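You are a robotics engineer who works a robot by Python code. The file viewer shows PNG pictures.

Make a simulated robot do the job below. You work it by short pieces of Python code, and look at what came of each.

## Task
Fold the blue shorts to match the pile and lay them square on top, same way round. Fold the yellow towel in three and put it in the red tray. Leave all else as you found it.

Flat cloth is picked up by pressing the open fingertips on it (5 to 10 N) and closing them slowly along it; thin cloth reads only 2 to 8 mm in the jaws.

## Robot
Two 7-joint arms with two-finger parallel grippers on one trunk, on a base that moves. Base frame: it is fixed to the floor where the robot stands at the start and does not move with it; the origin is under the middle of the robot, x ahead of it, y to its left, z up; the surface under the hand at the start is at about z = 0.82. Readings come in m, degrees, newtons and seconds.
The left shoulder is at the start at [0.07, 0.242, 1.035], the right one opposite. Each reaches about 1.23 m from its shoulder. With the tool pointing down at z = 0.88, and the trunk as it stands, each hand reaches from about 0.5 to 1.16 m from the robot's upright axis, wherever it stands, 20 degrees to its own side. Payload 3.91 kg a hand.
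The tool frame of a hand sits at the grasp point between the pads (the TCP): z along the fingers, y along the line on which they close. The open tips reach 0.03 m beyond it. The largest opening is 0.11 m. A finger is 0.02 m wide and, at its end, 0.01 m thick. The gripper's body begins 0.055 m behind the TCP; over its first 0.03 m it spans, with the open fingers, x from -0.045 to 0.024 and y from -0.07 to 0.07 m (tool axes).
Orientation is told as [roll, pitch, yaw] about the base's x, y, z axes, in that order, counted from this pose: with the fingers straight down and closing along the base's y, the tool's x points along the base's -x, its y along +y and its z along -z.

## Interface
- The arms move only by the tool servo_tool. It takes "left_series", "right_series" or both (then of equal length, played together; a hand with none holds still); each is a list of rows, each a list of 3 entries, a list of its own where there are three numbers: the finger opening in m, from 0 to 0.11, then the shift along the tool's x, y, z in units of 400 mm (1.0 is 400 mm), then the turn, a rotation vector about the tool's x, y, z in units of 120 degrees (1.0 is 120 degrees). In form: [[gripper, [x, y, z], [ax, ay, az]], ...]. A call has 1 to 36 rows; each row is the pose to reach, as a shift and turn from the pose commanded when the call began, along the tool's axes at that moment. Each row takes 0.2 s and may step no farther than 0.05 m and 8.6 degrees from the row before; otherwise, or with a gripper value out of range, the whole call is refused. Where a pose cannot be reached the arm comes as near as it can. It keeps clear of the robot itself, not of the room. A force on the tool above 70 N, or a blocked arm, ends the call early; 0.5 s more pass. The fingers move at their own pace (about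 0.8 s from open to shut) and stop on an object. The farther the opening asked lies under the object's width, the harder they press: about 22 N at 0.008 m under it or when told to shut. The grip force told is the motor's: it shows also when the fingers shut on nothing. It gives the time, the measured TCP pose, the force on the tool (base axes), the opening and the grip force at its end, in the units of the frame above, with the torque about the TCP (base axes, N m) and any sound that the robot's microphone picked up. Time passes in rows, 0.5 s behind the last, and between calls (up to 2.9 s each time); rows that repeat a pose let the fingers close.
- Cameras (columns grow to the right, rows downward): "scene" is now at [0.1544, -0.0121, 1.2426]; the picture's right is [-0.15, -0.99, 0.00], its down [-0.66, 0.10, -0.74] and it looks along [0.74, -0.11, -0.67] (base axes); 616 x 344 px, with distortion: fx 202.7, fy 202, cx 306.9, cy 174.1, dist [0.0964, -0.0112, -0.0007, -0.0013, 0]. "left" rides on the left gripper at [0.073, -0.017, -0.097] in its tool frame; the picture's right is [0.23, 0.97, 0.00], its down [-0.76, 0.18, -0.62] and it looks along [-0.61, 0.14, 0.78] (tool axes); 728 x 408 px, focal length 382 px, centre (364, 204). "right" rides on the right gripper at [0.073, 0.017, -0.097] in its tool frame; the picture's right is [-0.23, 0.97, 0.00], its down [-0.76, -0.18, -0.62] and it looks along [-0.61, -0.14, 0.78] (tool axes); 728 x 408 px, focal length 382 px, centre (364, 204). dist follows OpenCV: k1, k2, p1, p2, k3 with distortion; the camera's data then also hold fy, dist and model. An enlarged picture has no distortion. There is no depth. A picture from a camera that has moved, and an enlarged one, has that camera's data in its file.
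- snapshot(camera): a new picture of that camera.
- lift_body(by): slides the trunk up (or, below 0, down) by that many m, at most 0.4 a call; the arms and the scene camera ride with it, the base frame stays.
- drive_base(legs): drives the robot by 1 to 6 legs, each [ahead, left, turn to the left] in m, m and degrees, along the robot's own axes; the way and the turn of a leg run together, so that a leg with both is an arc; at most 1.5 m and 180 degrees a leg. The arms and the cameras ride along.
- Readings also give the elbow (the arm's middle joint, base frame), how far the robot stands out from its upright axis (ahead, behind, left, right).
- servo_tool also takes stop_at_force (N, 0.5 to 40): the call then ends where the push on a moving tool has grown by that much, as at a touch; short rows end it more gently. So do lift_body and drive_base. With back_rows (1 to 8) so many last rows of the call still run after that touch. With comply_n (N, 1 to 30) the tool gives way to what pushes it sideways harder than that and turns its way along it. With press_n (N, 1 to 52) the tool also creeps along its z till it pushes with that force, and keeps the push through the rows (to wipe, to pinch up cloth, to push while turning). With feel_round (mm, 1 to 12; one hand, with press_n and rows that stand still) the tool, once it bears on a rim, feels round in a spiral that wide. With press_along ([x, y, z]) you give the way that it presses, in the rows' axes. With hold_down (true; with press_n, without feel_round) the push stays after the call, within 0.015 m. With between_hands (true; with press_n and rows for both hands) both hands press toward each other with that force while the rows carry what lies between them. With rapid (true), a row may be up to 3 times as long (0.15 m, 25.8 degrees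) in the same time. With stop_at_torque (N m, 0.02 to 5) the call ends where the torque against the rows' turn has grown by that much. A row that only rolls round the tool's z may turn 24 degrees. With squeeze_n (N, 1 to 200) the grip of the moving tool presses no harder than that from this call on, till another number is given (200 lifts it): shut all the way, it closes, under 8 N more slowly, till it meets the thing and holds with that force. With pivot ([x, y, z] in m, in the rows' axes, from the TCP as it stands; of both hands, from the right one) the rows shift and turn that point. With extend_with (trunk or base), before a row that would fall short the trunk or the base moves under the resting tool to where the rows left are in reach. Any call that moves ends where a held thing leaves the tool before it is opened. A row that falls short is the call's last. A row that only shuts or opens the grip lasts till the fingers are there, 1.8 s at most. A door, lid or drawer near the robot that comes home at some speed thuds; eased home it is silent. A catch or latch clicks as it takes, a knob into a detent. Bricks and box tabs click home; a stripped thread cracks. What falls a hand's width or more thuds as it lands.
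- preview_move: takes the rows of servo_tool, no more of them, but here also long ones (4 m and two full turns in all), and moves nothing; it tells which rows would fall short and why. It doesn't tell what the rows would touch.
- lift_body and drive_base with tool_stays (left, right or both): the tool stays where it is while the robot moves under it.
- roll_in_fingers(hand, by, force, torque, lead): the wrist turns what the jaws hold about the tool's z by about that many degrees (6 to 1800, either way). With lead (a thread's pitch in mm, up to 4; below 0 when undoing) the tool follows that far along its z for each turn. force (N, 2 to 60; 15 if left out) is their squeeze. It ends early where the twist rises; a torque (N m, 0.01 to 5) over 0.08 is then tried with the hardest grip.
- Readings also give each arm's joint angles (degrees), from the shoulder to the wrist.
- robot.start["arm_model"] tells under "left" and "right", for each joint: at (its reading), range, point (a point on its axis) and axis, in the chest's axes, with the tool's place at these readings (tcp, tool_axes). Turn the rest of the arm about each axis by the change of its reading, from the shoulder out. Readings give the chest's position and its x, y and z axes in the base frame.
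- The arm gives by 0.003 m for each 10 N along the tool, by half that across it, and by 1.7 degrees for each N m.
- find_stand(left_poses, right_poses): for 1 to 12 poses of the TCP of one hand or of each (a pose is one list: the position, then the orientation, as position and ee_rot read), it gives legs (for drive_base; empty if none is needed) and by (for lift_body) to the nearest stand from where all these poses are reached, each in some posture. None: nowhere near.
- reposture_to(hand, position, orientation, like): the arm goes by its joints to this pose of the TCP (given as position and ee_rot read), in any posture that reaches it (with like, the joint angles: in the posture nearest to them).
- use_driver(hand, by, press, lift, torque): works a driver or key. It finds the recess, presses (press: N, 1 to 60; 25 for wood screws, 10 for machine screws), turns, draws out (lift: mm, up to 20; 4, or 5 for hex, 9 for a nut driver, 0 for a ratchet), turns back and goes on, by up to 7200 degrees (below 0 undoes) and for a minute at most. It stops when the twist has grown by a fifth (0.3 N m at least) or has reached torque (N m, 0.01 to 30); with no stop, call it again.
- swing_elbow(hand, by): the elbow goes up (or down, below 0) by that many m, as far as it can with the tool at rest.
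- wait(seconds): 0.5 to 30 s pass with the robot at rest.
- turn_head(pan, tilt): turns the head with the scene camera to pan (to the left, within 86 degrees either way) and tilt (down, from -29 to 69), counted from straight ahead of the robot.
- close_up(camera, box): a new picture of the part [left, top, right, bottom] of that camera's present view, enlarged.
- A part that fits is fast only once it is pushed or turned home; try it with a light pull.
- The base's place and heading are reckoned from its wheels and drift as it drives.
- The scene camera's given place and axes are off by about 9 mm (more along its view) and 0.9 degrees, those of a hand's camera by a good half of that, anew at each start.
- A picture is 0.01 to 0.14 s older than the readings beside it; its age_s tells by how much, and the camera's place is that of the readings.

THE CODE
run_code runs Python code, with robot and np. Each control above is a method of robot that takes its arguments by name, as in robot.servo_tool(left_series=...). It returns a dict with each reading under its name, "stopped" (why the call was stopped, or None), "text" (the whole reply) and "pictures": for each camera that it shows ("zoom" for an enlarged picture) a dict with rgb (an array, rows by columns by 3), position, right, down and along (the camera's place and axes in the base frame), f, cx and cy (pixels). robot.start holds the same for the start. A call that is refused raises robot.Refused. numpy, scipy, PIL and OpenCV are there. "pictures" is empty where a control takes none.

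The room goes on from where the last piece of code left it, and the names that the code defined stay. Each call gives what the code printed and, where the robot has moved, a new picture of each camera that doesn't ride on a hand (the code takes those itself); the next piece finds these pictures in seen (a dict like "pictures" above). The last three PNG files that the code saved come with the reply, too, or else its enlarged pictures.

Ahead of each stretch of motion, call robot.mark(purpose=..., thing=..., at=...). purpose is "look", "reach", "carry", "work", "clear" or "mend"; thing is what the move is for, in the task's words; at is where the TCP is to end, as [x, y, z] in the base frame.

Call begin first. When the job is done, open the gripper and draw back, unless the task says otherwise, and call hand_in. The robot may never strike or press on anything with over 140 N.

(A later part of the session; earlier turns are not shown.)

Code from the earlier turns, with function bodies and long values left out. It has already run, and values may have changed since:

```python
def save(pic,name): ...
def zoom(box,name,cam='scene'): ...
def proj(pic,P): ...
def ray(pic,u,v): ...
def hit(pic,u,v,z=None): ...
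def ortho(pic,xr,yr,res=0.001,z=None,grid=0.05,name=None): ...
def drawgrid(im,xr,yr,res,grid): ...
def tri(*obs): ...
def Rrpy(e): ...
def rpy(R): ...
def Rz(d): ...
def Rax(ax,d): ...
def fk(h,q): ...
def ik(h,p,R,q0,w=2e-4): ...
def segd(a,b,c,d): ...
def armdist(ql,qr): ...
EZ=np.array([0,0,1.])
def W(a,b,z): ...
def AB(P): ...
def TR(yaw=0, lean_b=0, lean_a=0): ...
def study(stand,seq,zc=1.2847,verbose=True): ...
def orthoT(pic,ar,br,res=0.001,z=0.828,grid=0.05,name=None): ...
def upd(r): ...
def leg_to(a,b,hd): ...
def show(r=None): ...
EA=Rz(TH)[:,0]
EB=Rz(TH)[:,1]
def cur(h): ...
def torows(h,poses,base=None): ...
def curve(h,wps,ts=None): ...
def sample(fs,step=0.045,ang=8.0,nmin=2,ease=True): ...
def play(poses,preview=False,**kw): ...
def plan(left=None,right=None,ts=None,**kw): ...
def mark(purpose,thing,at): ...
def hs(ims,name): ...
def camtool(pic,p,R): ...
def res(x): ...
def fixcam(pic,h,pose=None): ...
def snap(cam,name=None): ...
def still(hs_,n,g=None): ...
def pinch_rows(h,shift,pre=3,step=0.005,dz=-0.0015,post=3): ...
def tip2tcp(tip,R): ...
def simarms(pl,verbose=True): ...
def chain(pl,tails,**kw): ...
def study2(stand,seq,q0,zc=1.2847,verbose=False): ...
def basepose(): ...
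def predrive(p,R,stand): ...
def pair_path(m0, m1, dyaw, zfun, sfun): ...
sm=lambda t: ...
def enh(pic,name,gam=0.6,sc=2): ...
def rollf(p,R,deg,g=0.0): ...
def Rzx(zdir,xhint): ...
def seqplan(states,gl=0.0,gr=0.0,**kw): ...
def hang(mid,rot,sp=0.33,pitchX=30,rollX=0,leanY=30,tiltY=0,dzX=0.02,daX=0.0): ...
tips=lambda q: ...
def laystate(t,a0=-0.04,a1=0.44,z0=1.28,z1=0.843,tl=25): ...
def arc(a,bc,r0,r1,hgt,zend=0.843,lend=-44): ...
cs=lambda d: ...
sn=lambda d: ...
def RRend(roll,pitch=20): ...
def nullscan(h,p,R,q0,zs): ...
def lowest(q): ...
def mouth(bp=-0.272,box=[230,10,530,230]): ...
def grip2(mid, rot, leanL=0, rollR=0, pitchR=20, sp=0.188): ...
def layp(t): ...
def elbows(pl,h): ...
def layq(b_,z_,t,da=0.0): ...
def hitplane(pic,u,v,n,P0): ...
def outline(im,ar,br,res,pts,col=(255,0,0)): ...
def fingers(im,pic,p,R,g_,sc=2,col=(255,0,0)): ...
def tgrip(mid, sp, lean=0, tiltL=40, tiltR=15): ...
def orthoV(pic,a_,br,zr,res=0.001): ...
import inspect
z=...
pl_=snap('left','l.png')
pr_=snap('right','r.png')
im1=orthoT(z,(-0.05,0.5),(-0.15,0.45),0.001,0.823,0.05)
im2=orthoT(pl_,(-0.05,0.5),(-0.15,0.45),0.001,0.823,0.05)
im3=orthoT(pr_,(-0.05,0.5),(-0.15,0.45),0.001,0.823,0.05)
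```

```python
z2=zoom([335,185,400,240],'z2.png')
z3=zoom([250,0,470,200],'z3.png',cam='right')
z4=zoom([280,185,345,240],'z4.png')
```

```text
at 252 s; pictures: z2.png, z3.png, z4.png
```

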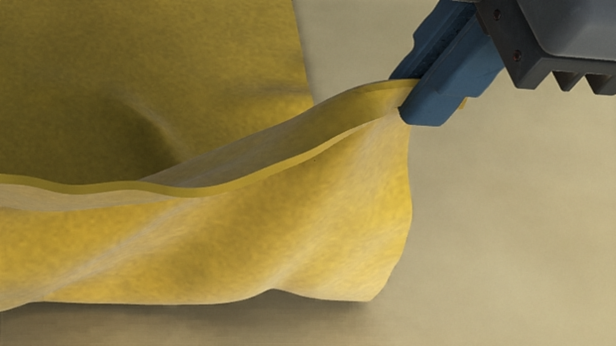

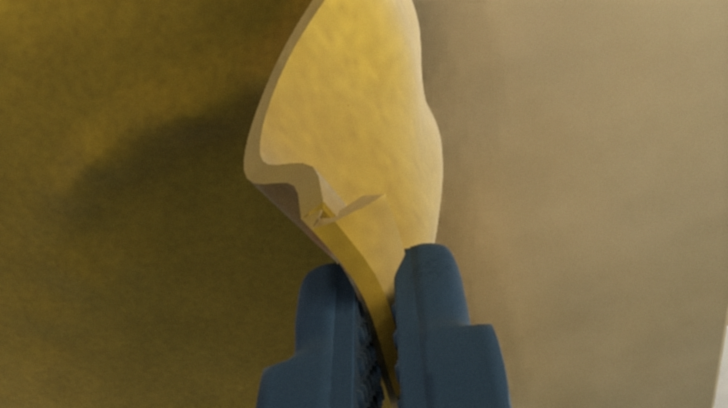

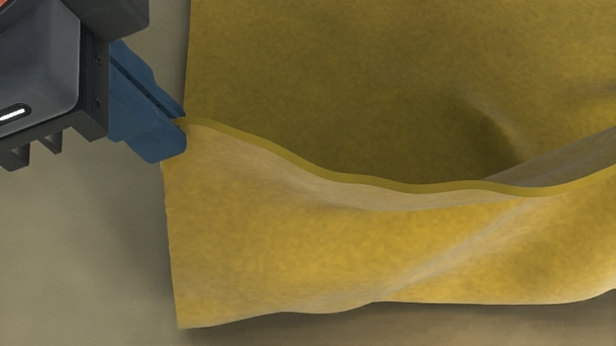

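```python
zt=zoom([140,130,300,220],'zt.png')
def tg(PL,PR,lean,tL,tR,yaw=0):
    out=[]
    for P_,s_,tl_ in ((PL,1,tL),(PR,-1,tR)):
        R=Rax(EZ,yaw)@Rax(EB,lean)@Rax(EA,-s_*tl_)@TR(-90*s_)
        out.append((tip2tcp(W(*P_),R),R))
    return tuple(out)
def handpts(q):
    p,R,g_=q
    L=[(x,s_*y,z_) for s_ in (-1,1) for x,y,z_ in ((0.01,g_/2+0.01,0.03),(-0.01,g_/2+0.01,0.03),(0.024,0.07,-0.055),(-0.045,0.07,-0.055),(0.024,0.07,-0.085),(-0.045,0.07,-0.085),(0.095,0.035,-0.097),(0.095,0.035,-0.125),(0.06,0.035,-0.085))]
    return np.array([AB(p+R@np.array(l)) for l in L])
def traygap(q,box=((0.28,0.615),(0.42,0.865),0.89)):
    P=handpts(q)
    da=np.maximum(np.maximum(box[0][0]-P[:,0],P[:,0]-box[0][1]),0); db=np.maximum(np.maximum(box[1][0]-P[:,1],P[:,1]-box[1][1]),0); dz=np.maximum(P[:,2]-box[2],0)
    return np.sqrt(da**2+db**2+dz**2).min()
st=[tg((0.040,0.311,1.000),(-0.012,0.039,0.982),3,27,12,-7),
    tg((0.105,0.308,0.982),(0.042,0.037,0.966),14,22,12,-9),
    tg((0.170,0.304,0.928),(0.102,0.033,0.918),27,15,12,-9),
    tg((0.203,0.302,0.872),(0.134,0.026,0.868),37,10,10,-9),
    tg((0.213,0.301,0.839),(0.144,0.020,0.839),40,8,10,-9)]
for s_ in st: print(np.linalg.norm(tips(s_[0])-tips(s_[1])).round(3), traygap((*s_[0],0.03)).round(3), lowest((*s_[0],0.003)).round(3), lowest((*s_[1],0.005)).round(3))
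pl=seqplan(st,step=0.03); print(len(pl['left']))
r=play(pl,preview=True)
```

```text
0.278 0.241 [0.052 0.318 0.995] [-0.001  0.028  0.979]
0.279 0.18 [0.117 0.316 0.976] [0.052 0.026 0.961]
0.28 0.111 [0.18  0.312 0.92 ] [0.111 0.022 0.91 ]
0.285 0.051 [0.213 0.31  0.864] [0.141 0.015 0.859]
0.289 0.027 [0.222 0.31  0.831] [0.151 0.009 0.83 ]
13
every row is in reach
at 252 s; pictures: scene, zt.png
```

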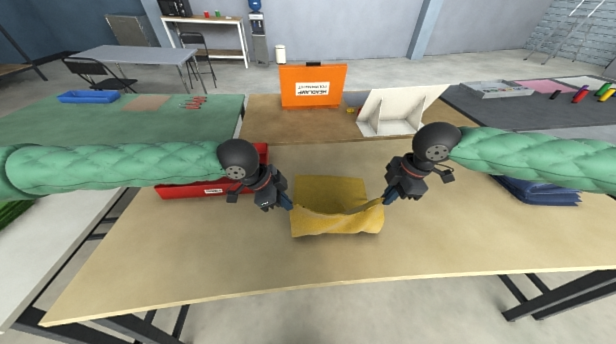

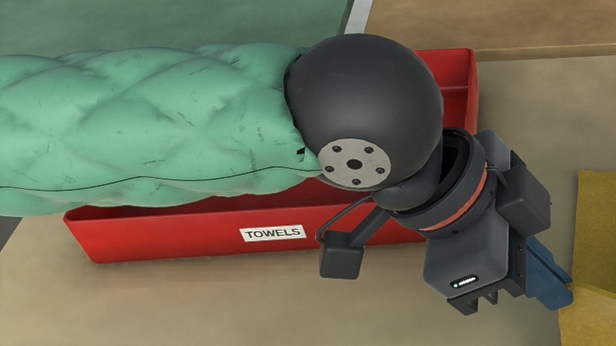

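```python
st[-1]=tg((0.213,0.301,0.839),(0.144,0.020,0.839),38,6,10,-9)
pl=seqplan(st,step=0.03)
print(elbows(pl,'left')[-1],elbows(pl,'right')[-1])
mark('work','yellow towel',st[-1][1][0])
r=play(pl)
z=zoom([250,150,430,260],'z.png')
pl_=snap('left'); pr_=snap('right')
hs([pl_['rgb'],pr_['rgb']],'lr.png')
im1=orthoT(z,(-0.1,0.5),(-0.15,0.45),0.001,0.826,0.05)
im2=orthoT(pl_,(-0.1,0.5),(-0.15,0.45),0.001,0.826,0.05)
im3=orthoT(pr_,(-0.1,0.5),(-0.15,0.45),0.001,0.826,0.05)
hs([im1,im2,im3],'o.png')
```

```text
[0.05 0.68 1.15] [-0.1  -0.35  1.14]
t 255.2 stopped None base [-0.508  0.303] 3.6 chest z 1.2856
left abz [0.2308 0.3002 0.8626] rpy [-38.2, -4.8, -82.0] F [0.6, -1.4, -1.2] M [0.12, 0.1, -0.1] w 0.0024 gf 21.8 q [ 77.  16. -99.  75. 113. -95. -42.] elb [0.05 0.69 1.16]
right abz [0.1614 0.0109 0.8622] rpy [38.3, -7.8, 88.1] F [-1.6, 1.1, 1.5] M [-0.14, -0.28, 0.04] w 0.0047 gf 13.8 q [ 65.  58. -85.  98. 110. -91. -37.] elb [-0.11 -0.35  1.15]
left joints allow a turn about the tool's z of: [130.0, -230.0]
right joints allow a turn about the tool's z of: [210.0, -130.0]
at 255 s; pictures: scene, z.png, lr.png, o.png
```

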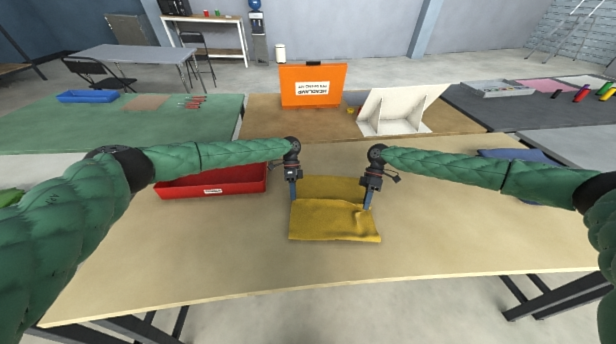

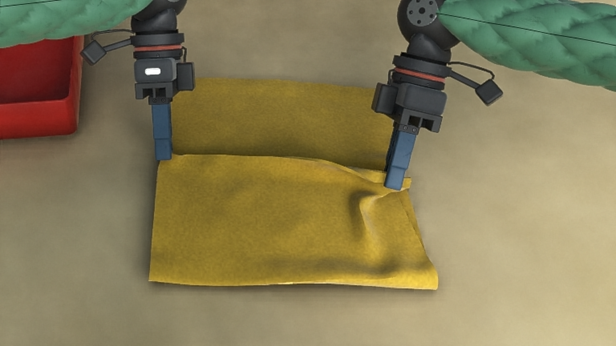

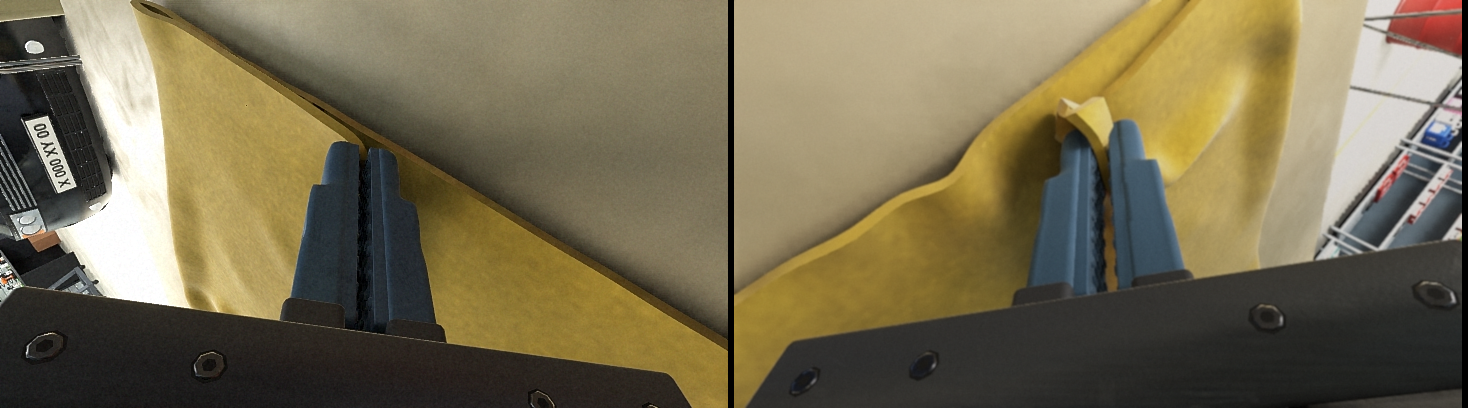

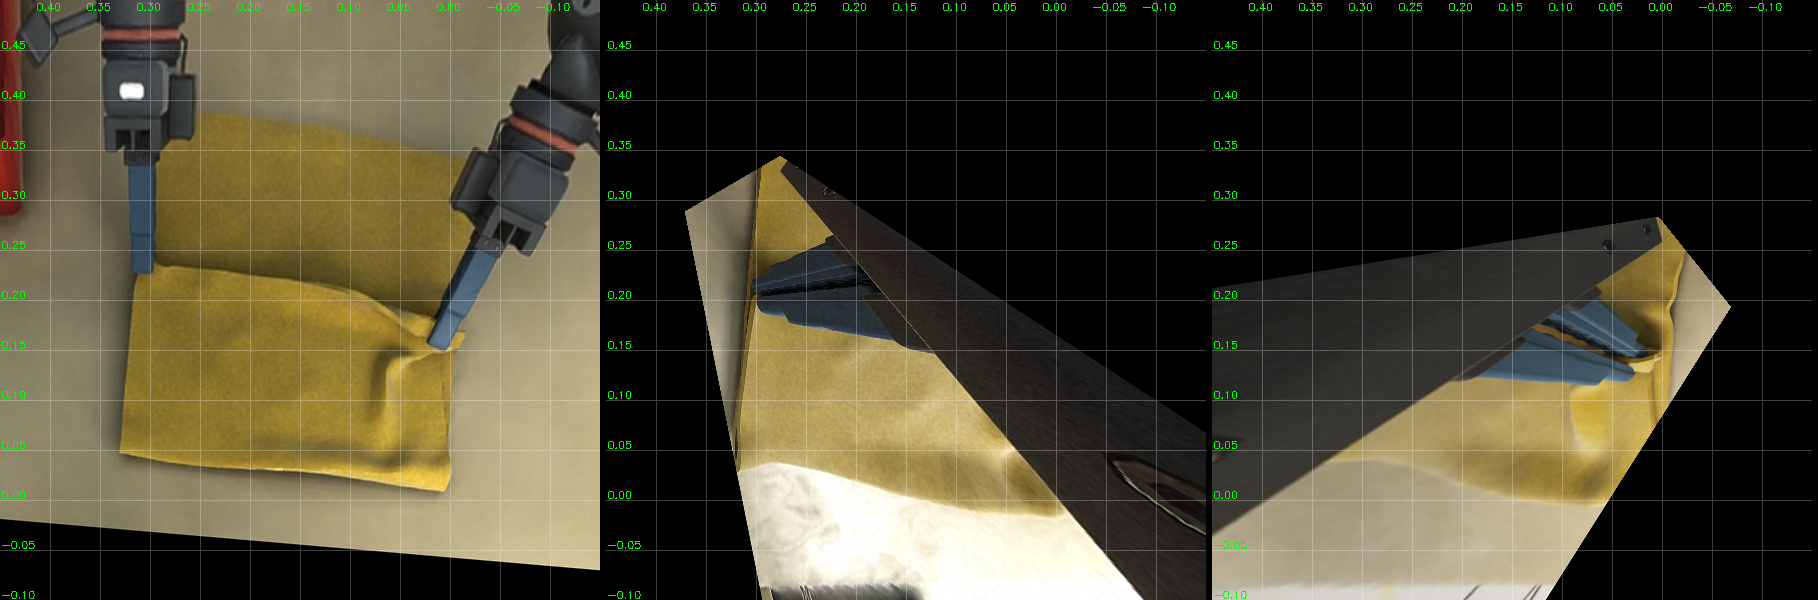

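```python
st=[tg((0.213,0.301,0.839),(0.163,0.010,0.840),38,6,10,-9)]
pl=seqplan(st,step=0.012)
mark('work','yellow towel',st[-1][1][0])
r=play(pl)
z=zoom([270,165,410,255],'z.png')
pl_=snap('left'); pr_=snap('right')
hs([pl_['rgb'],pr_['rgb']],'lr.png')
```

```text
t 256.6 stopped None base [-0.508  0.303] 3.6 chest z 1.2856
left abz [0.2317 0.3006 0.8617] rpy [-38.2, -4.9, -81.9] F [0.5, -2.2, -1.2] M [0.1, 0.1, -0.08] w 0.0024 gf 20.9 q [ 77.  16. -99.  75. 112. -95. -42.] elb [0.05 0.69 1.16]
right abz [0.1799 0.0026 0.8633] rpy [38.3, -7.8, 88.1] F [-1.6, 1.5, 1.3] M [-0.09, -0.28, 0.01] w 0.0047 gf 14.0 q [ 65.  57. -84.  95. 110. -92. -38.] elb [-0.1  -0.35  1.15]
left joints allow a turn about the tool's z of: [130.0, -230.0]
right joints allow a turn about the tool's z of: [230.0, -130.0]
at 257 s; pictures: scene, z.png, lr.png
```

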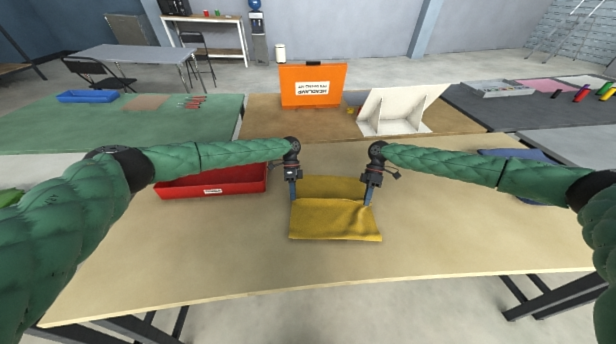

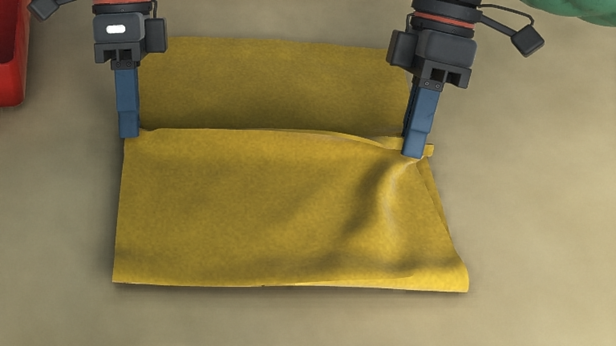

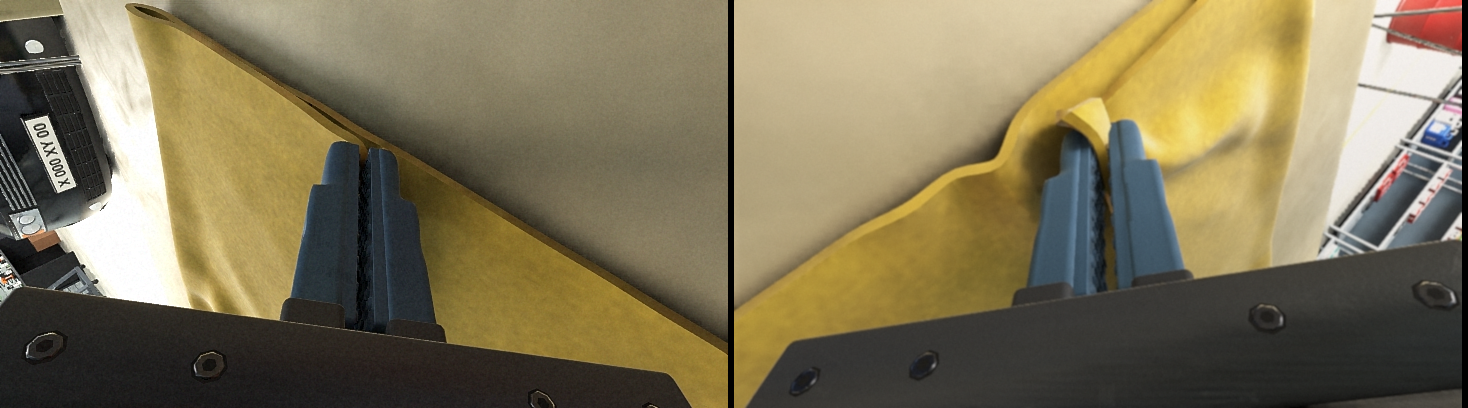

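```python
U=Rax(EZ,-9)@EA; V=Rax(EZ,-9)@EB
(pL,RL),(pR,RR)=cur('left'),cur('right')
op={'left':[(pL+0.003*EZ,RL,0.012),(pL+0.006*EZ,RL,0.022),(pL+0.008*EZ+0.003*U,RL,0.028),(pL+0.010*EZ+0.012*U,RL,0.028),(pL+0.016*EZ+0.028*U,RL,0.028)],
    'right':[(pR+0.003*EZ,RR,0.012),(pR+0.006*EZ,RR,0.022),(pR+0.008*EZ+0.003*U,RR,0.028),(pR+0.010*EZ+0.012*U,RR,0.028),(pR+0.016*EZ+0.028*U-0.003*V,RR,0.028)]}
FLc=np.array([0.397,0.296]); FRc=np.array([0.337,-0.030])
u2=np.array([cs(9),-sn(9)]); v2=np.array([sn(9),cs(9)])
cL=FLc-0.018*u2-0.016*v2; cR=FRc-0.018*u2+0.016*v2
g1=tg((0.275,0.288,0.885),(0.222,0.0,0.885),26,3,6,-9)
g2=tg((*cL,0.872),(*cR,0.872),4,0,0,-9)
pl=chain(op,{'left':[(*g1[0],0.036),(*g2[0],0.046)],'right':[(*g1[1],0.036),(*g2[1],0.046)]},step=0.035)
print(len(pl['left']),[traygap(q).round(3) for q in pl['left']])
print([lowest(q)[2].round(3) for q in pl['right']])
r=play(pl,preview=True)
if 'every row' in r['text']:
    mark('reach','yellow towel',g2[1][0])
    r=play(pl)
    z=zoom([270,165,410,255],'z.png')
    pl_=snap('left'); pr_=snap('right')
    hs([pl_['rgb'],pr_['rgb']],'lr.png')
    im1=orthoT(z,(-0.1,0.5),(-0.15,0.45),0.001,0.826,0.05)
    im2=orthoT(pl_,(-0.1,0.5),(-0.15,0.45),0.001,0.823,0.05)
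    im3=orthoT(pr_,(-0.1,0.5),(-0.15,0.45),0.001,0.823,0.05)
    hs([im1,im2,im3],'o.png')
```

```text
11 [np.float64(0.036), np.float64(0.037), np.float64(0.039), np.float64(0.041), np.float64(0.047), np.float64(0.069), np.float64(0.099), np.float64(0.11), np.float64(0.116), np.float64(0.118), np.float64(0.117)]
[np.float64(0.832), np.float64(0.832), np.float64(0.832), np.float64(0.834), np.float64(0.84), np.float64(0.856), np.float64(0.872), np.float64(0.873), np.float64(0.873), np.float64(0.871), np.float64(0.87)]
every row is in reach
t 259.6 stopped None base [-0.508  0.303] 3.6 chest z 1.2848
left abz [0.3795 0.2829 0.9015] rpy [-4.2, -0.1, -85.4] F [0.3, 0.1, -0.8] M [-0.01, 0.04, 0.02] w 0.0465 gf 0.1 q [  84.   12. -101.   70.   91.  -78.  -44.] elb [0.07 0.66 1.22]
right abz [ 0.3245 -0.011   0.9008] rpy [4.2, -0.1, 94.8] F [-0.2, 0.2, 0.1] M [-0.03, -0.03, 0.0] w 0.0458 gf 0.0 q [ 73.  53. -86.  92.  82. -83. -38.] elb [-0.06 -0.32  1.18]
left joints allow a turn about the tool's z of: [120.0, -220.0]
right joints allow a turn about the tool's z of: [210.0, -130.0]
at 260 s; pictures: scene, z.png, lr.png, o.png
```

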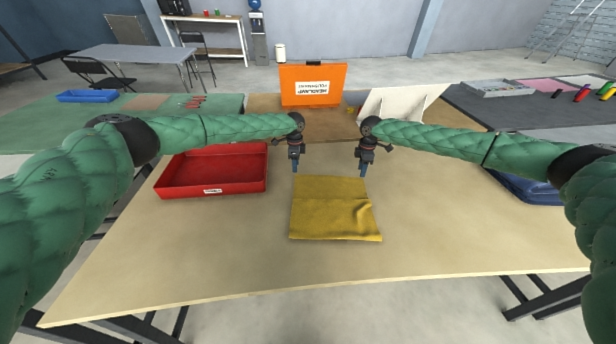

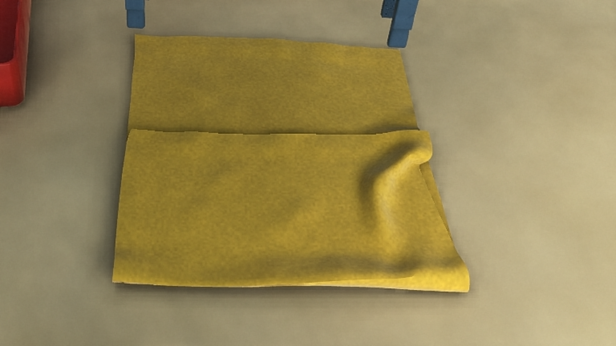

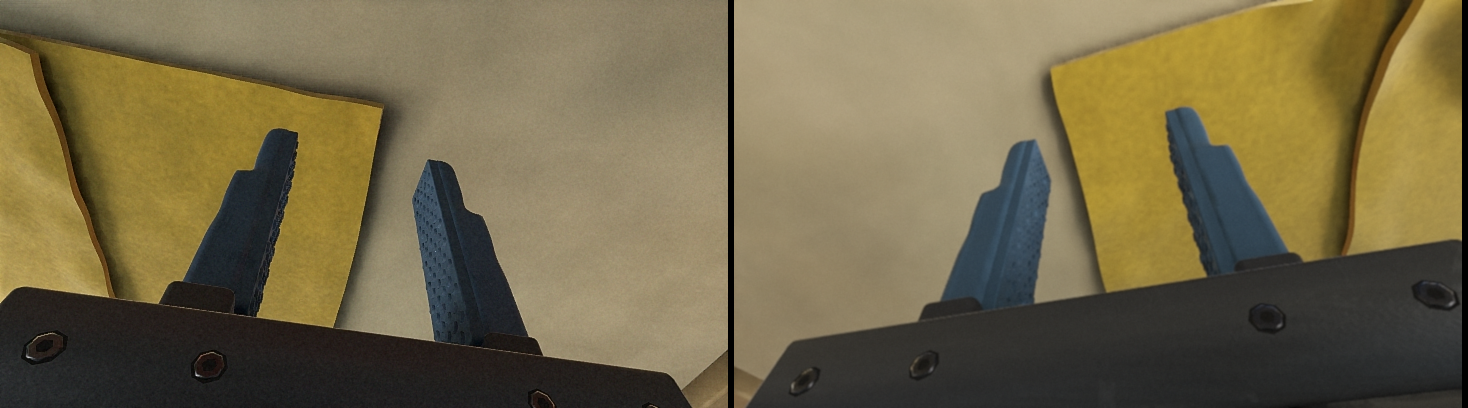

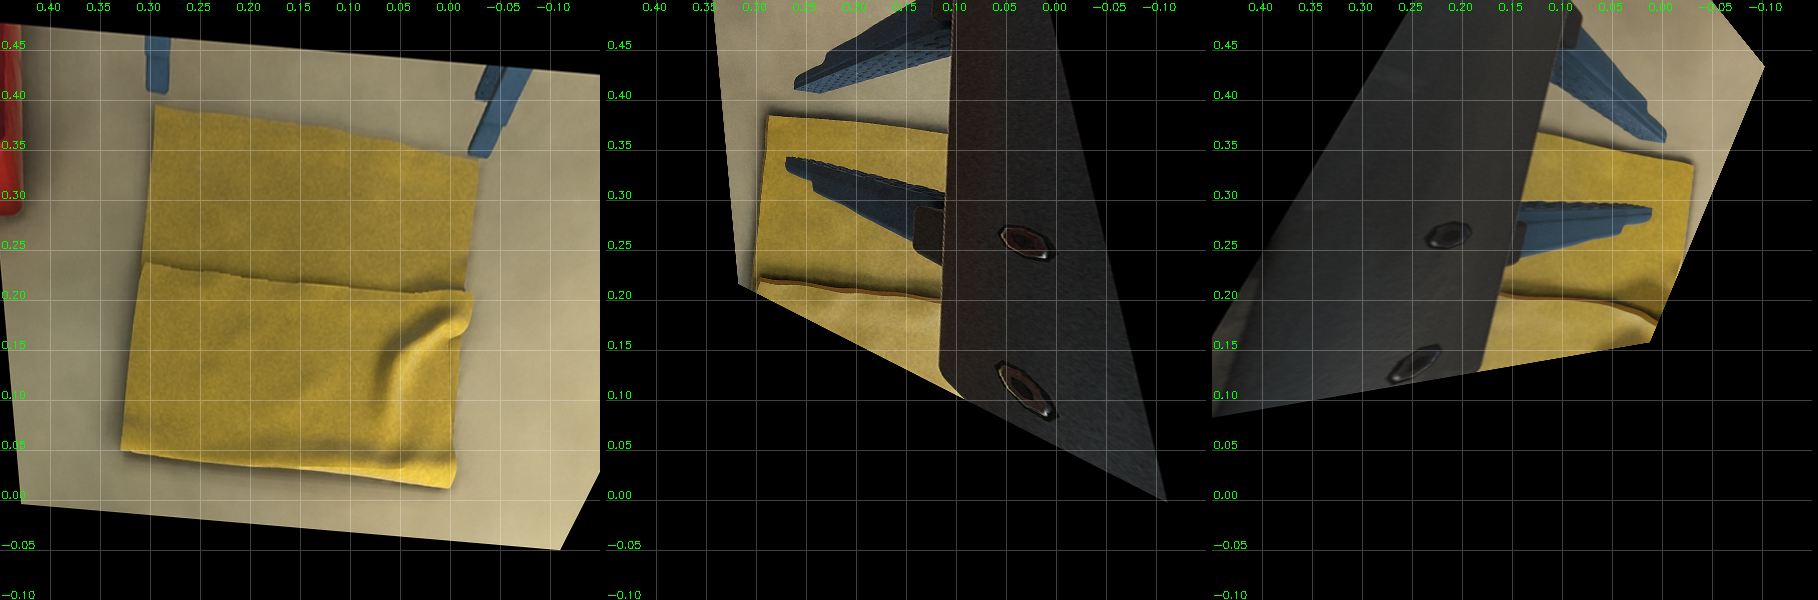

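```python
z2=zoom([340,185,392,245],'z2.png')
z3=zoom([500,0,728,260],'z3.png',cam='right')
print('FL',AB(hit(pl_,383,106,0.823)).round(4),'edge',AB(hit(pl_,365,215,0.823)).round(4),'side',AB(hit(pl_,250,80,0.823)).round(4))
print('FR',AB(hit(pr_,1052-734,69,0.823)).round(4),'edge',AB(hit(pr_,1085-734,200,0.823)).round(4),'side',AB(hit(pr_,1180-734,33,0.823)).round(4))
print('flap L',AB(hit(pl_,36,53,0.828)).round(4),AB(hit(pl_,75,195,0.828)).round(4),'flap R',AB(hit(pr_,1415-734,2,0.835)).round(4),AB(hit(pr_,1362-734,150,0.83)).round(4))
```

```text
FL [0.3851 0.2885 0.823 ] edge [0.382  0.2213 0.823 ] side [0.3224 0.2944 0.823 ]
FR [ 0.3339 -0.0304  0.823 ] edge [0.3495 0.0438 0.823 ] side [ 0.2762 -0.0225  0.823 ]
flap L [0.2273 0.2985 0.828 ] [0.2136 0.2171 0.828 ] flap R [ 1.865e-01 -4.000e-04  8.350e-01] [0.2016 0.0705 0.83  ]
at 260 s; pictures: z2.png, z3.png
```

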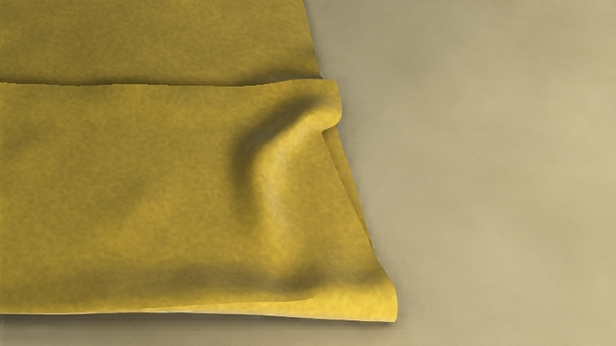

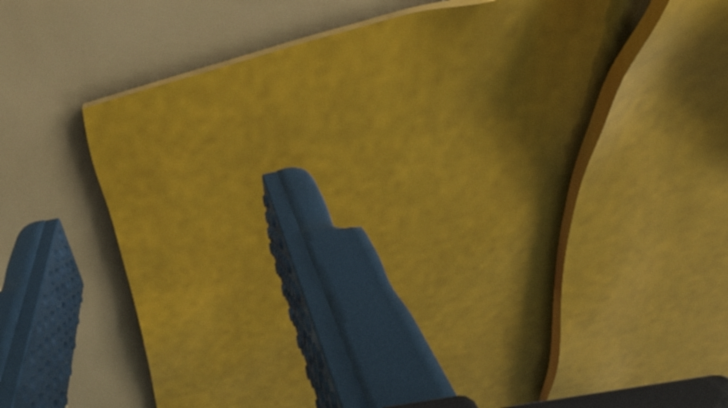

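```python
def uv2(y): return np.array([cs(y),sn(y)]),np.array([-sn(y),cs(y)])
uL,vL=uv2(-5); uR,vR=uv2(-11)
cL=np.array([0.3851,0.2885])-0.018*uL-0.016*vL; cR=np.array([0.3339,-0.0304])-0.018*uR+0.016*vR
qL=tg((*cL,0.827),(*cR,0.827),4,0,0,-5)[0]; qR=tg((*cL,0.827),(*cR,0.827),4,0,0,-11)[1]
mark('reach','yellow towel',qR[0])
play(plan(left=[(*qL,0.046)],right=[(*qR,0.046)],step=0.025))
UL=uL[0]*EA+uL[1]*EB; UR=uR[0]*EA+uR[1]*EB
mark('work','yellow towel',qR[0]-0.017*UR)
play({'left':pinch_rows('left',-0.017*UL,pre=6,post=2),'right':pinch_rows('right',-0.017*UR,pre=6,post=2)},press_n=6)
z=zoom([270,155,410,245],'z.png')
pl_=snap('left'); pr_=snap('right')
hs([pl_['rgb'],pr_['rgb']],'lr.png')
```

```text
t 261.0 stopped None base [-0.508  0.303] 3.6 chest z 1.2855
left abz [0.3677 0.2745 0.8573] rpy [-4.0, 0.1, -81.6] F [0.4, 0.1, -0.6] M [-0.01, 0.05, 0.02] w 0.0465 gf 0.0 q [  82.   11. -103.   70.   90.  -76.  -40.] elb [0.07 0.65 1.2 ]
right abz [ 0.3216 -0.0119  0.8567] rpy [3.9, 0.1, 92.6] F [-0.6, 0.3, 0.1] M [-0.04, -0.07, -0.01] w 0.0458 gf 0.2 q [ 70.  52. -86.  91.  80. -80. -37.] elb [-0.06 -0.32  1.16]
left joints allow a turn about the tool's z of: [130.0, -210.0]
right joints allow a turn about the tool's z of: [210.0, -130.0]
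t 265.0 stopped None base [-0.508  0.303] 3.6 chest z 1.2856
left abz [0.3514 0.2756 0.8525] rpy [-3.6, 0.0, -81.5] F [1.1, 0.0, 7.6] M [-0.03, 0.12, 0.02] w 0.008 gf 7.5 q [  81.   12. -103.   73.   88.  -75.  -38.] elb [0.07 0.66 1.2 ]
right abz [ 0.3051 -0.0084  0.8531] rpy [3.8, 0.0, 92.5] F [1.2, 0.7, 5.7] M [-0.02, 0.02, -0.01] w 0.0083 gf 8.5 q [ 69.  53. -86.  93.  79. -80. -35.] elb [-0.07 -0.32  1.16]
left joints allow a turn about the tool's z of: [130.0, -210.0]
right joints allow a turn about the tool's z of: [210.0, -130.0]
at 265 s; pictures: scene, z.png, lr.png
```

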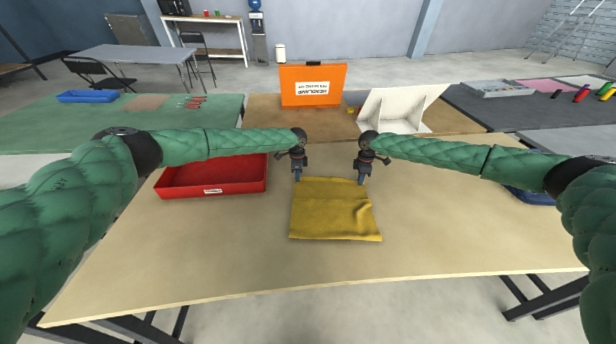

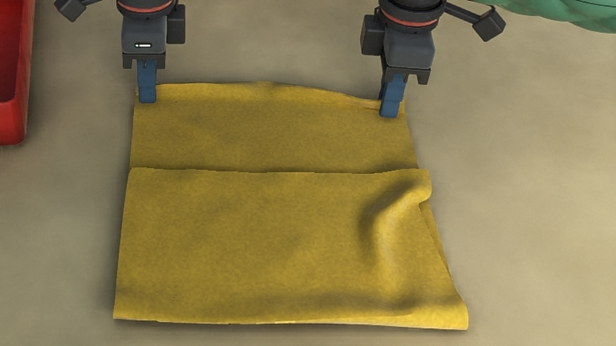

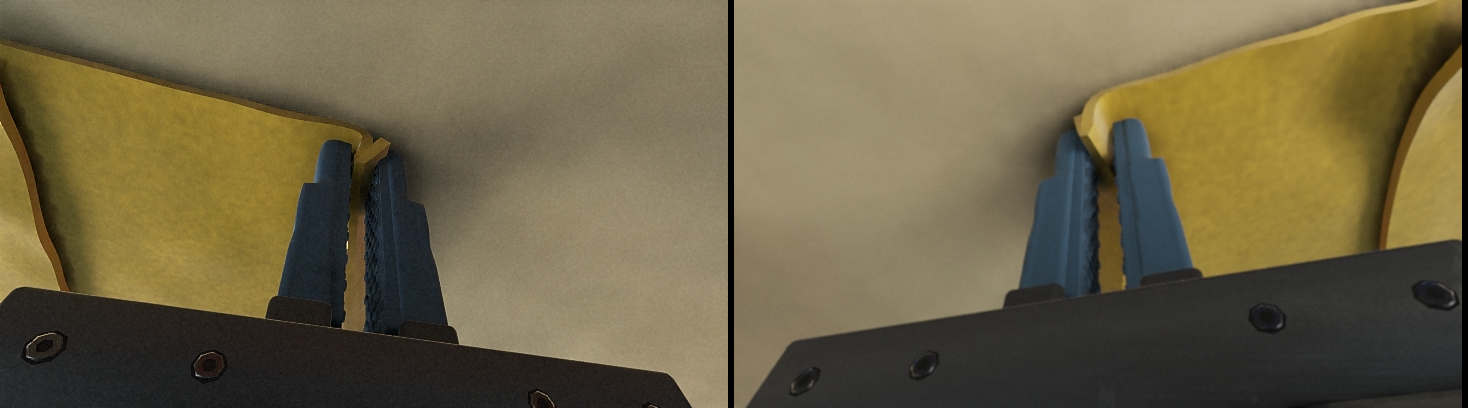

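```python
(pL,RL),(pR,RR)=cur('left'),cur('right')
pl=plan(left=[(pL+0.008*EZ,RL,0),(pL+0.016*EZ+0.004*UL,RL,0)],right=[(pR+0.008*EZ+0.004*UR,RR,0),(pR+0.016*EZ+0.027*UL,RR,0)],step=0.01)
mark('work','yellow towel',pl['right'][-1][0])
play(pl)
z=zoom([270,155,410,245],'z.png')
pl_=snap('left'); pr_=snap('right')
hs([pl_['rgb'],pr_['rgb']],'lr.png')
im1=orthoT(z,(-0.1,0.5),(-0.15,0.45),0.001,0.826,0.05)
im2=orthoT(pl_,(-0.1,0.5),(-0.15,0.45),0.001,0.826,0.05)
im3=orthoT(pr_,(-0.1,0.5),(-0.15,0.45),0.001,0.826,0.05)
hs([im1,im2,im3],'o.png')
```

```text
t 266.3 stopped None base [-0.508  0.303] 3.6 chest z 1.2855
left abz [0.3549 0.2753 0.8655] rpy [-3.7, 0.0, -81.6] F [0.2, -0.3, -0.7] M [0.03, 0.03, 0.01] w 0.0064 gf 3.9 q [  82.   13. -102.   73.   89.  -76.  -38.] elb [0.07 0.66 1.2 ]
right abz [ 0.3319 -0.0107  0.8659] rpy [4.0, 0.0, 92.4] F [-0.7, 0.0, 0.0] M [0.01, -0.05, -0.01] w 0.0063 gf 4.2 q [ 70.  52. -85.  90.  80. -82. -37.] elb [-0.06 -0.31  1.16]
left joints allow a turn about the tool's z of: [130.0, -210.0]
right joints allow a turn about the tool's z of: [210.0, -130.0]
at 266 s; pictures: scene, z.png, lr.png, o.png
```

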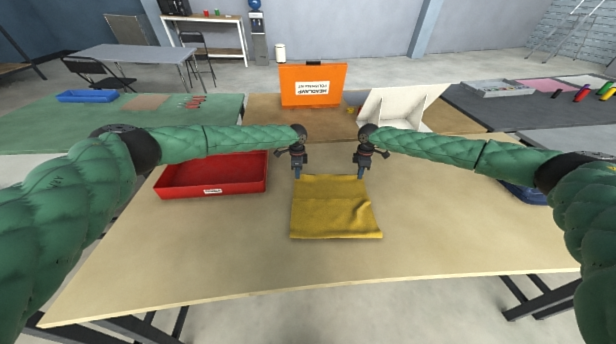

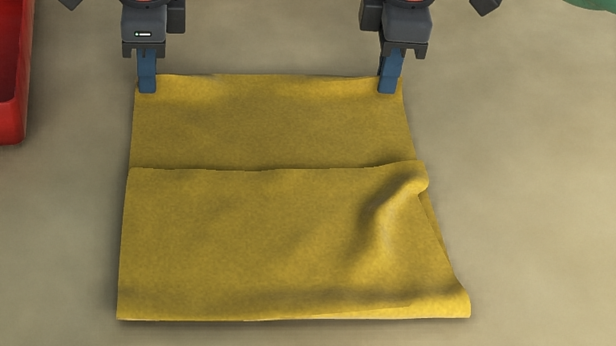

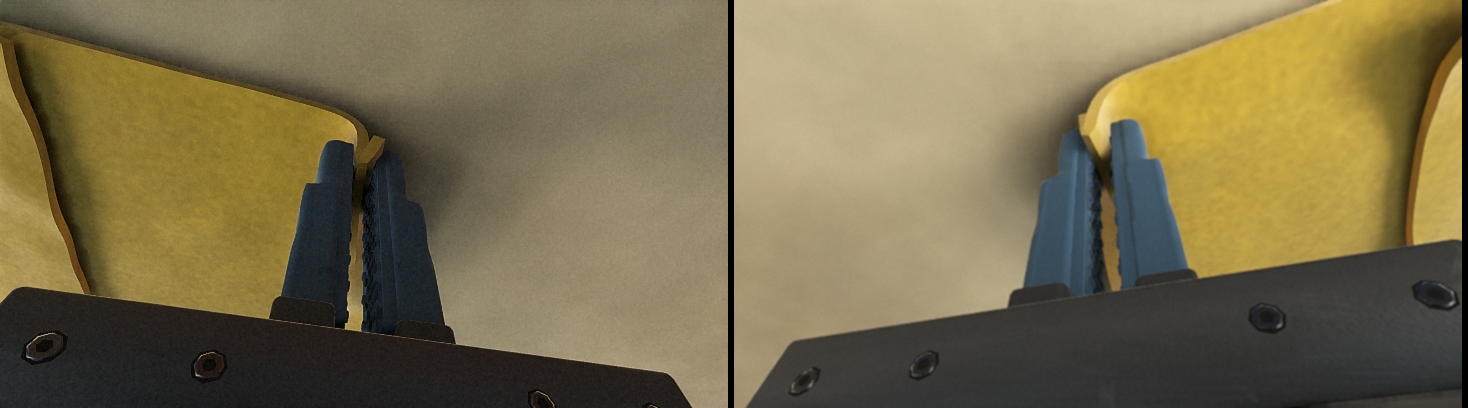

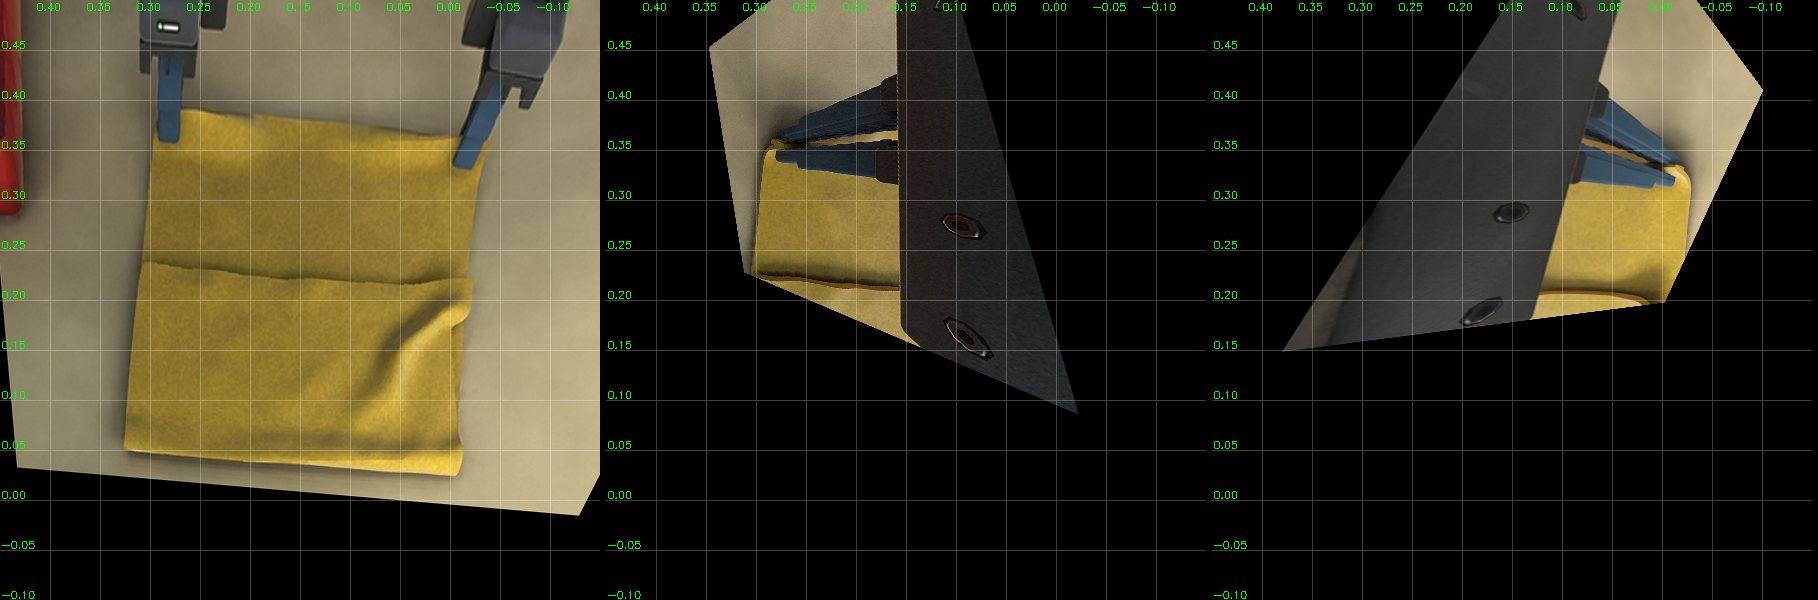

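```python
def f2(th,r,hz,lean,sp=0.0):
    x=cs(th); t=(1-x)/2
    return tg((0.228+r*x,0.2755+t*(0.298-0.2755),0.835+hz*sn(th)+0.008*t),(0.203+r*x,-0.0105+t*(0.009+0.0105),0.835+hz*sn(th)+0.008*t),lean,0,0,-5)
st=[f2(30,0.122,0.105,2),f2(60,0.12,0.108,-2),f2(90,0.118,0.108,-9),f2(120,0.116,0.104,-19),f2(150,0.116,0.098,-30),f2(180,0.116,0.098,-38)]
pl=seqplan(st,step=0.028); print(len(pl['left']),lowest(pl['left'][-1]).round(3),lowest(pl['right'][-1]).round(3))
r=play(pl,preview=True)
if 'every row' in r['text']:
    mark('work','yellow towel',st[-1][1][0])
    play(pl)
    z=zoom([270,165,410,255],'z.png')
    pl_=snap('left'); pr_=snap('right')
    hs([pl_['rgb'],pr_['rgb']],'lr.png')
    im1=orthoT(z,(-0.1,0.4),(-0.15,0.45),0.001,0.828,0.05)
    im2=orthoT(pl_,(-0.1,0.4),(-0.15,0.45),0.001,0.828,0.05)
    im3=orthoT(pr_,(-0.1,0.4),(-0.15,0.45),0.001,0.828,0.05)
    hs([im1,im2,im3],'o.png')
```

```text
15 [0.105 0.309 0.837] [ 0.078 -0.     0.837]
every row is in reach
t 269.8 stopped None base [-0.508  0.303] 3.6 chest z 1.2851
left abz [0.0926 0.2998 0.8675] rpy [38.0, 0.0, -81.6] F [0.2, 1.6, 0.1] M [-0.18, 0.02, -0.12] w 0.0062 gf 3.6 q [  82.   25. -116.  124.   27.  -79.   17.] elb [0.03 0.78 1.2 ]
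right abz [0.0679 0.0101 0.8677] rpy [-37.9, 0.1, 98.3] F [0.7, 0.2, -0.6] M [-0.02, 0.04, -0.01] w 0.006 gf 3.8 q [ 56.  72. -92. 137.  17. -71.   0.] elb [-0.22 -0.42  1.17]
left joints allow a turn about the tool's z of: [220.0, -240.0]
right joints allow a turn about the tool's z of: [270.0, -190.0]
at 270 s; pictures: scene, z.png, lr.png, o.png
```

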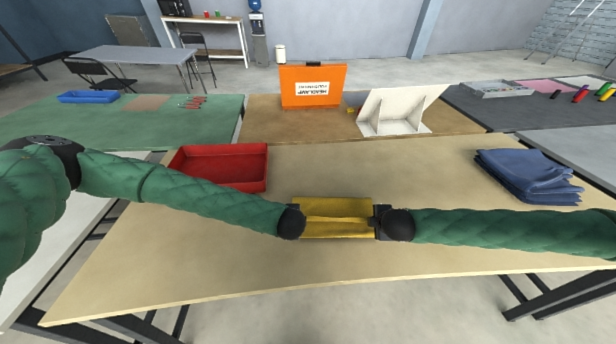

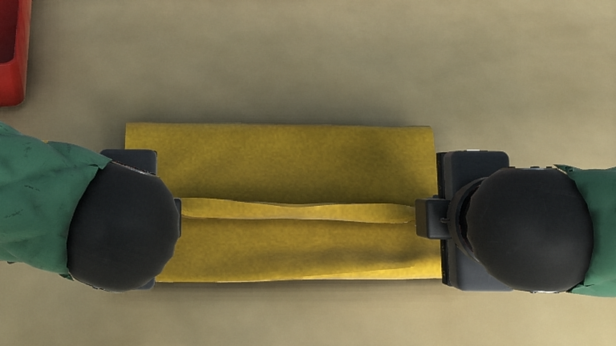

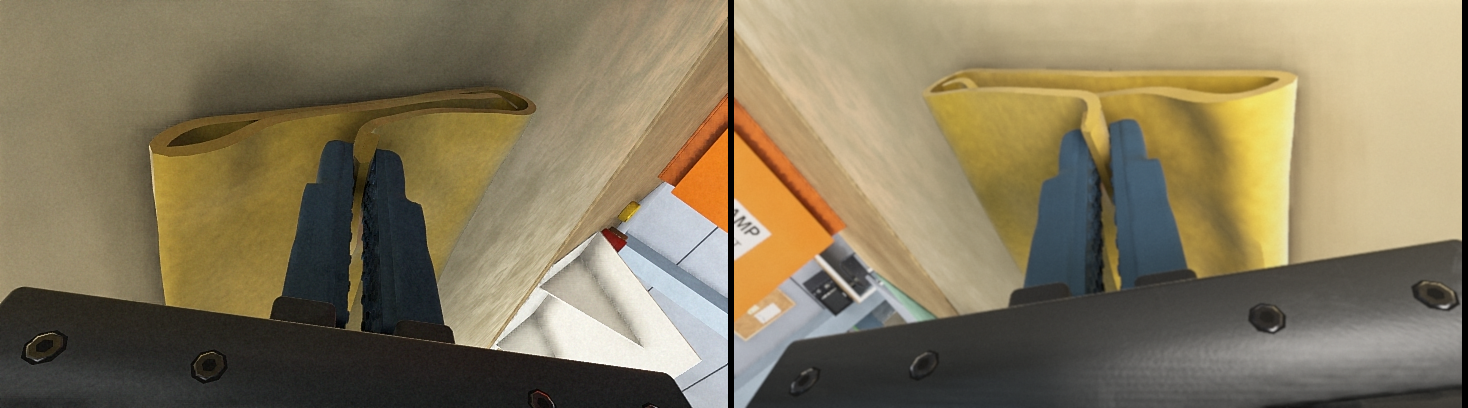

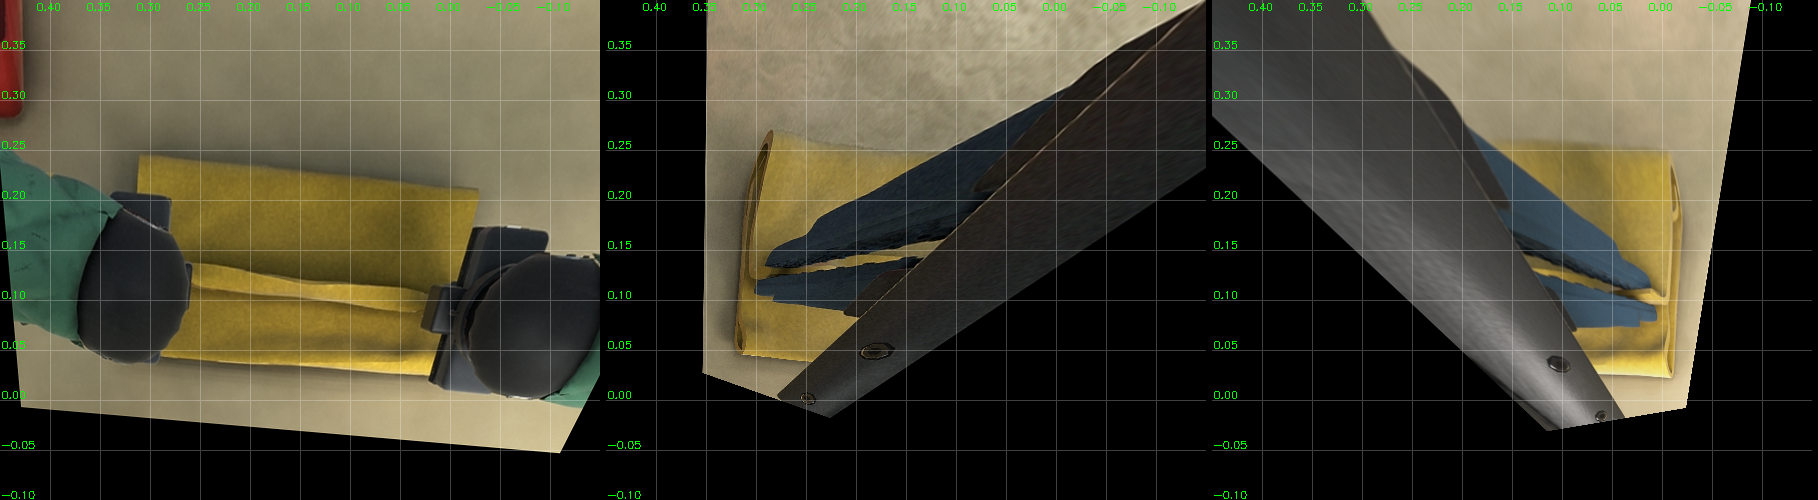

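```python
def both(dl,dz,lean,g_):
    s_=tg((0.112+dl*cs(5),0.298-dl*sn(5),0.843+dz),(0.087+dl*cs(5),0.009-dl*sn(5),0.843+dz),lean,0,0,-5)
    return (*s_[0],g_),(*s_[1],g_)
rows=[both(0,0.002,-38,0.012),both(0,0.005,-38,0.019),both(-0.002,0.007,-37,0.025),both(-0.008,0.008,-35,0.025),both(-0.020,0.010,-32,0.025),both(-0.035,0.014,-28,0.025),both(-0.048,0.022,-24,0.025)]
op={'left':[r_[0] for r_ in rows],'right':[r_[1] for r_ in rows]}
g1=both(-0.052,0.04,-16,0.04)
g2=tg((0.072,0.288,0.888),(0.052,0.015,0.888),-6,0,0,-4.5)
pl=chain(op,{'left':[g1[0],(*g2[0],0.066)],'right':[g1[1],(*g2[1],0.066)]},step=0.025)
print(len(pl['left']),[lowest(q)[[0,2]].round(3).tolist() for q in pl['right']])
r=play(pl,preview=True)
if 'every row' in r['text']:
    mark('clear','yellow towel',g2[1][0])
    r=play(pl)
    z=zoom([270,175,410,255],'z.png')
    pl_=snap('left'); pr_=snap('right')
    hs([pl_['rgb'],pr_['rgb']],'lr.png')
    im1=orthoT(z,(-0.05,0.3),(-0.1,0.4),0.0008,0.829,0.05)
    im2=orthoT(pl_,(-0.05,0.3),(-0.1,0.4),0.0008,0.829,0.05)
    im3=orthoT(pr_,(-0.05,0.3),(-0.1,0.4),0.0008,0.829,0.05)
    hs([im1,im2,im3],'o.png')
```

```text
11 [[0.074, 0.835], [0.071, 0.836], [0.066, 0.836], [0.06, 0.838], [0.047, 0.841], [0.031, 0.846], [0.018, 0.856], [0.012, 0.866], [0.004, 0.877], [0.007, 0.882], [0.009, 0.884]]
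every row is in reach
t 273.4 stopped None base [-0.508  0.303] 3.6 chest z 1.2856
left abz [0.0704 0.2887 0.9162] rpy [6.1, 0.3, -81.2] F [0.1, 0.5, -0.1] M [-0.08, 0.01, 0.0] w 0.0664 gf 0.0 q [  86.   25. -107.  120.   70.  -76.    1.] elb [0.04 0.78 1.24]
right abz [0.0493 0.0154 0.9179] rpy [-5.9, -0.2, 99.2] F [0.5, 0.0, -0.5] M [-0.01, 0.06, -0.01] w 0.0663 gf 0.1 q [ 66.  71. -88. 134.  64. -79. -17.] elb [-0.2  -0.42  1.2 ]
left joints allow a turn about the tool's z of: [180.0, -190.0]
right joints allow a turn about the tool's z of: [190.0, -150.0]
at 273 s; pictures: scene, z.png, lr.png, o.png
```

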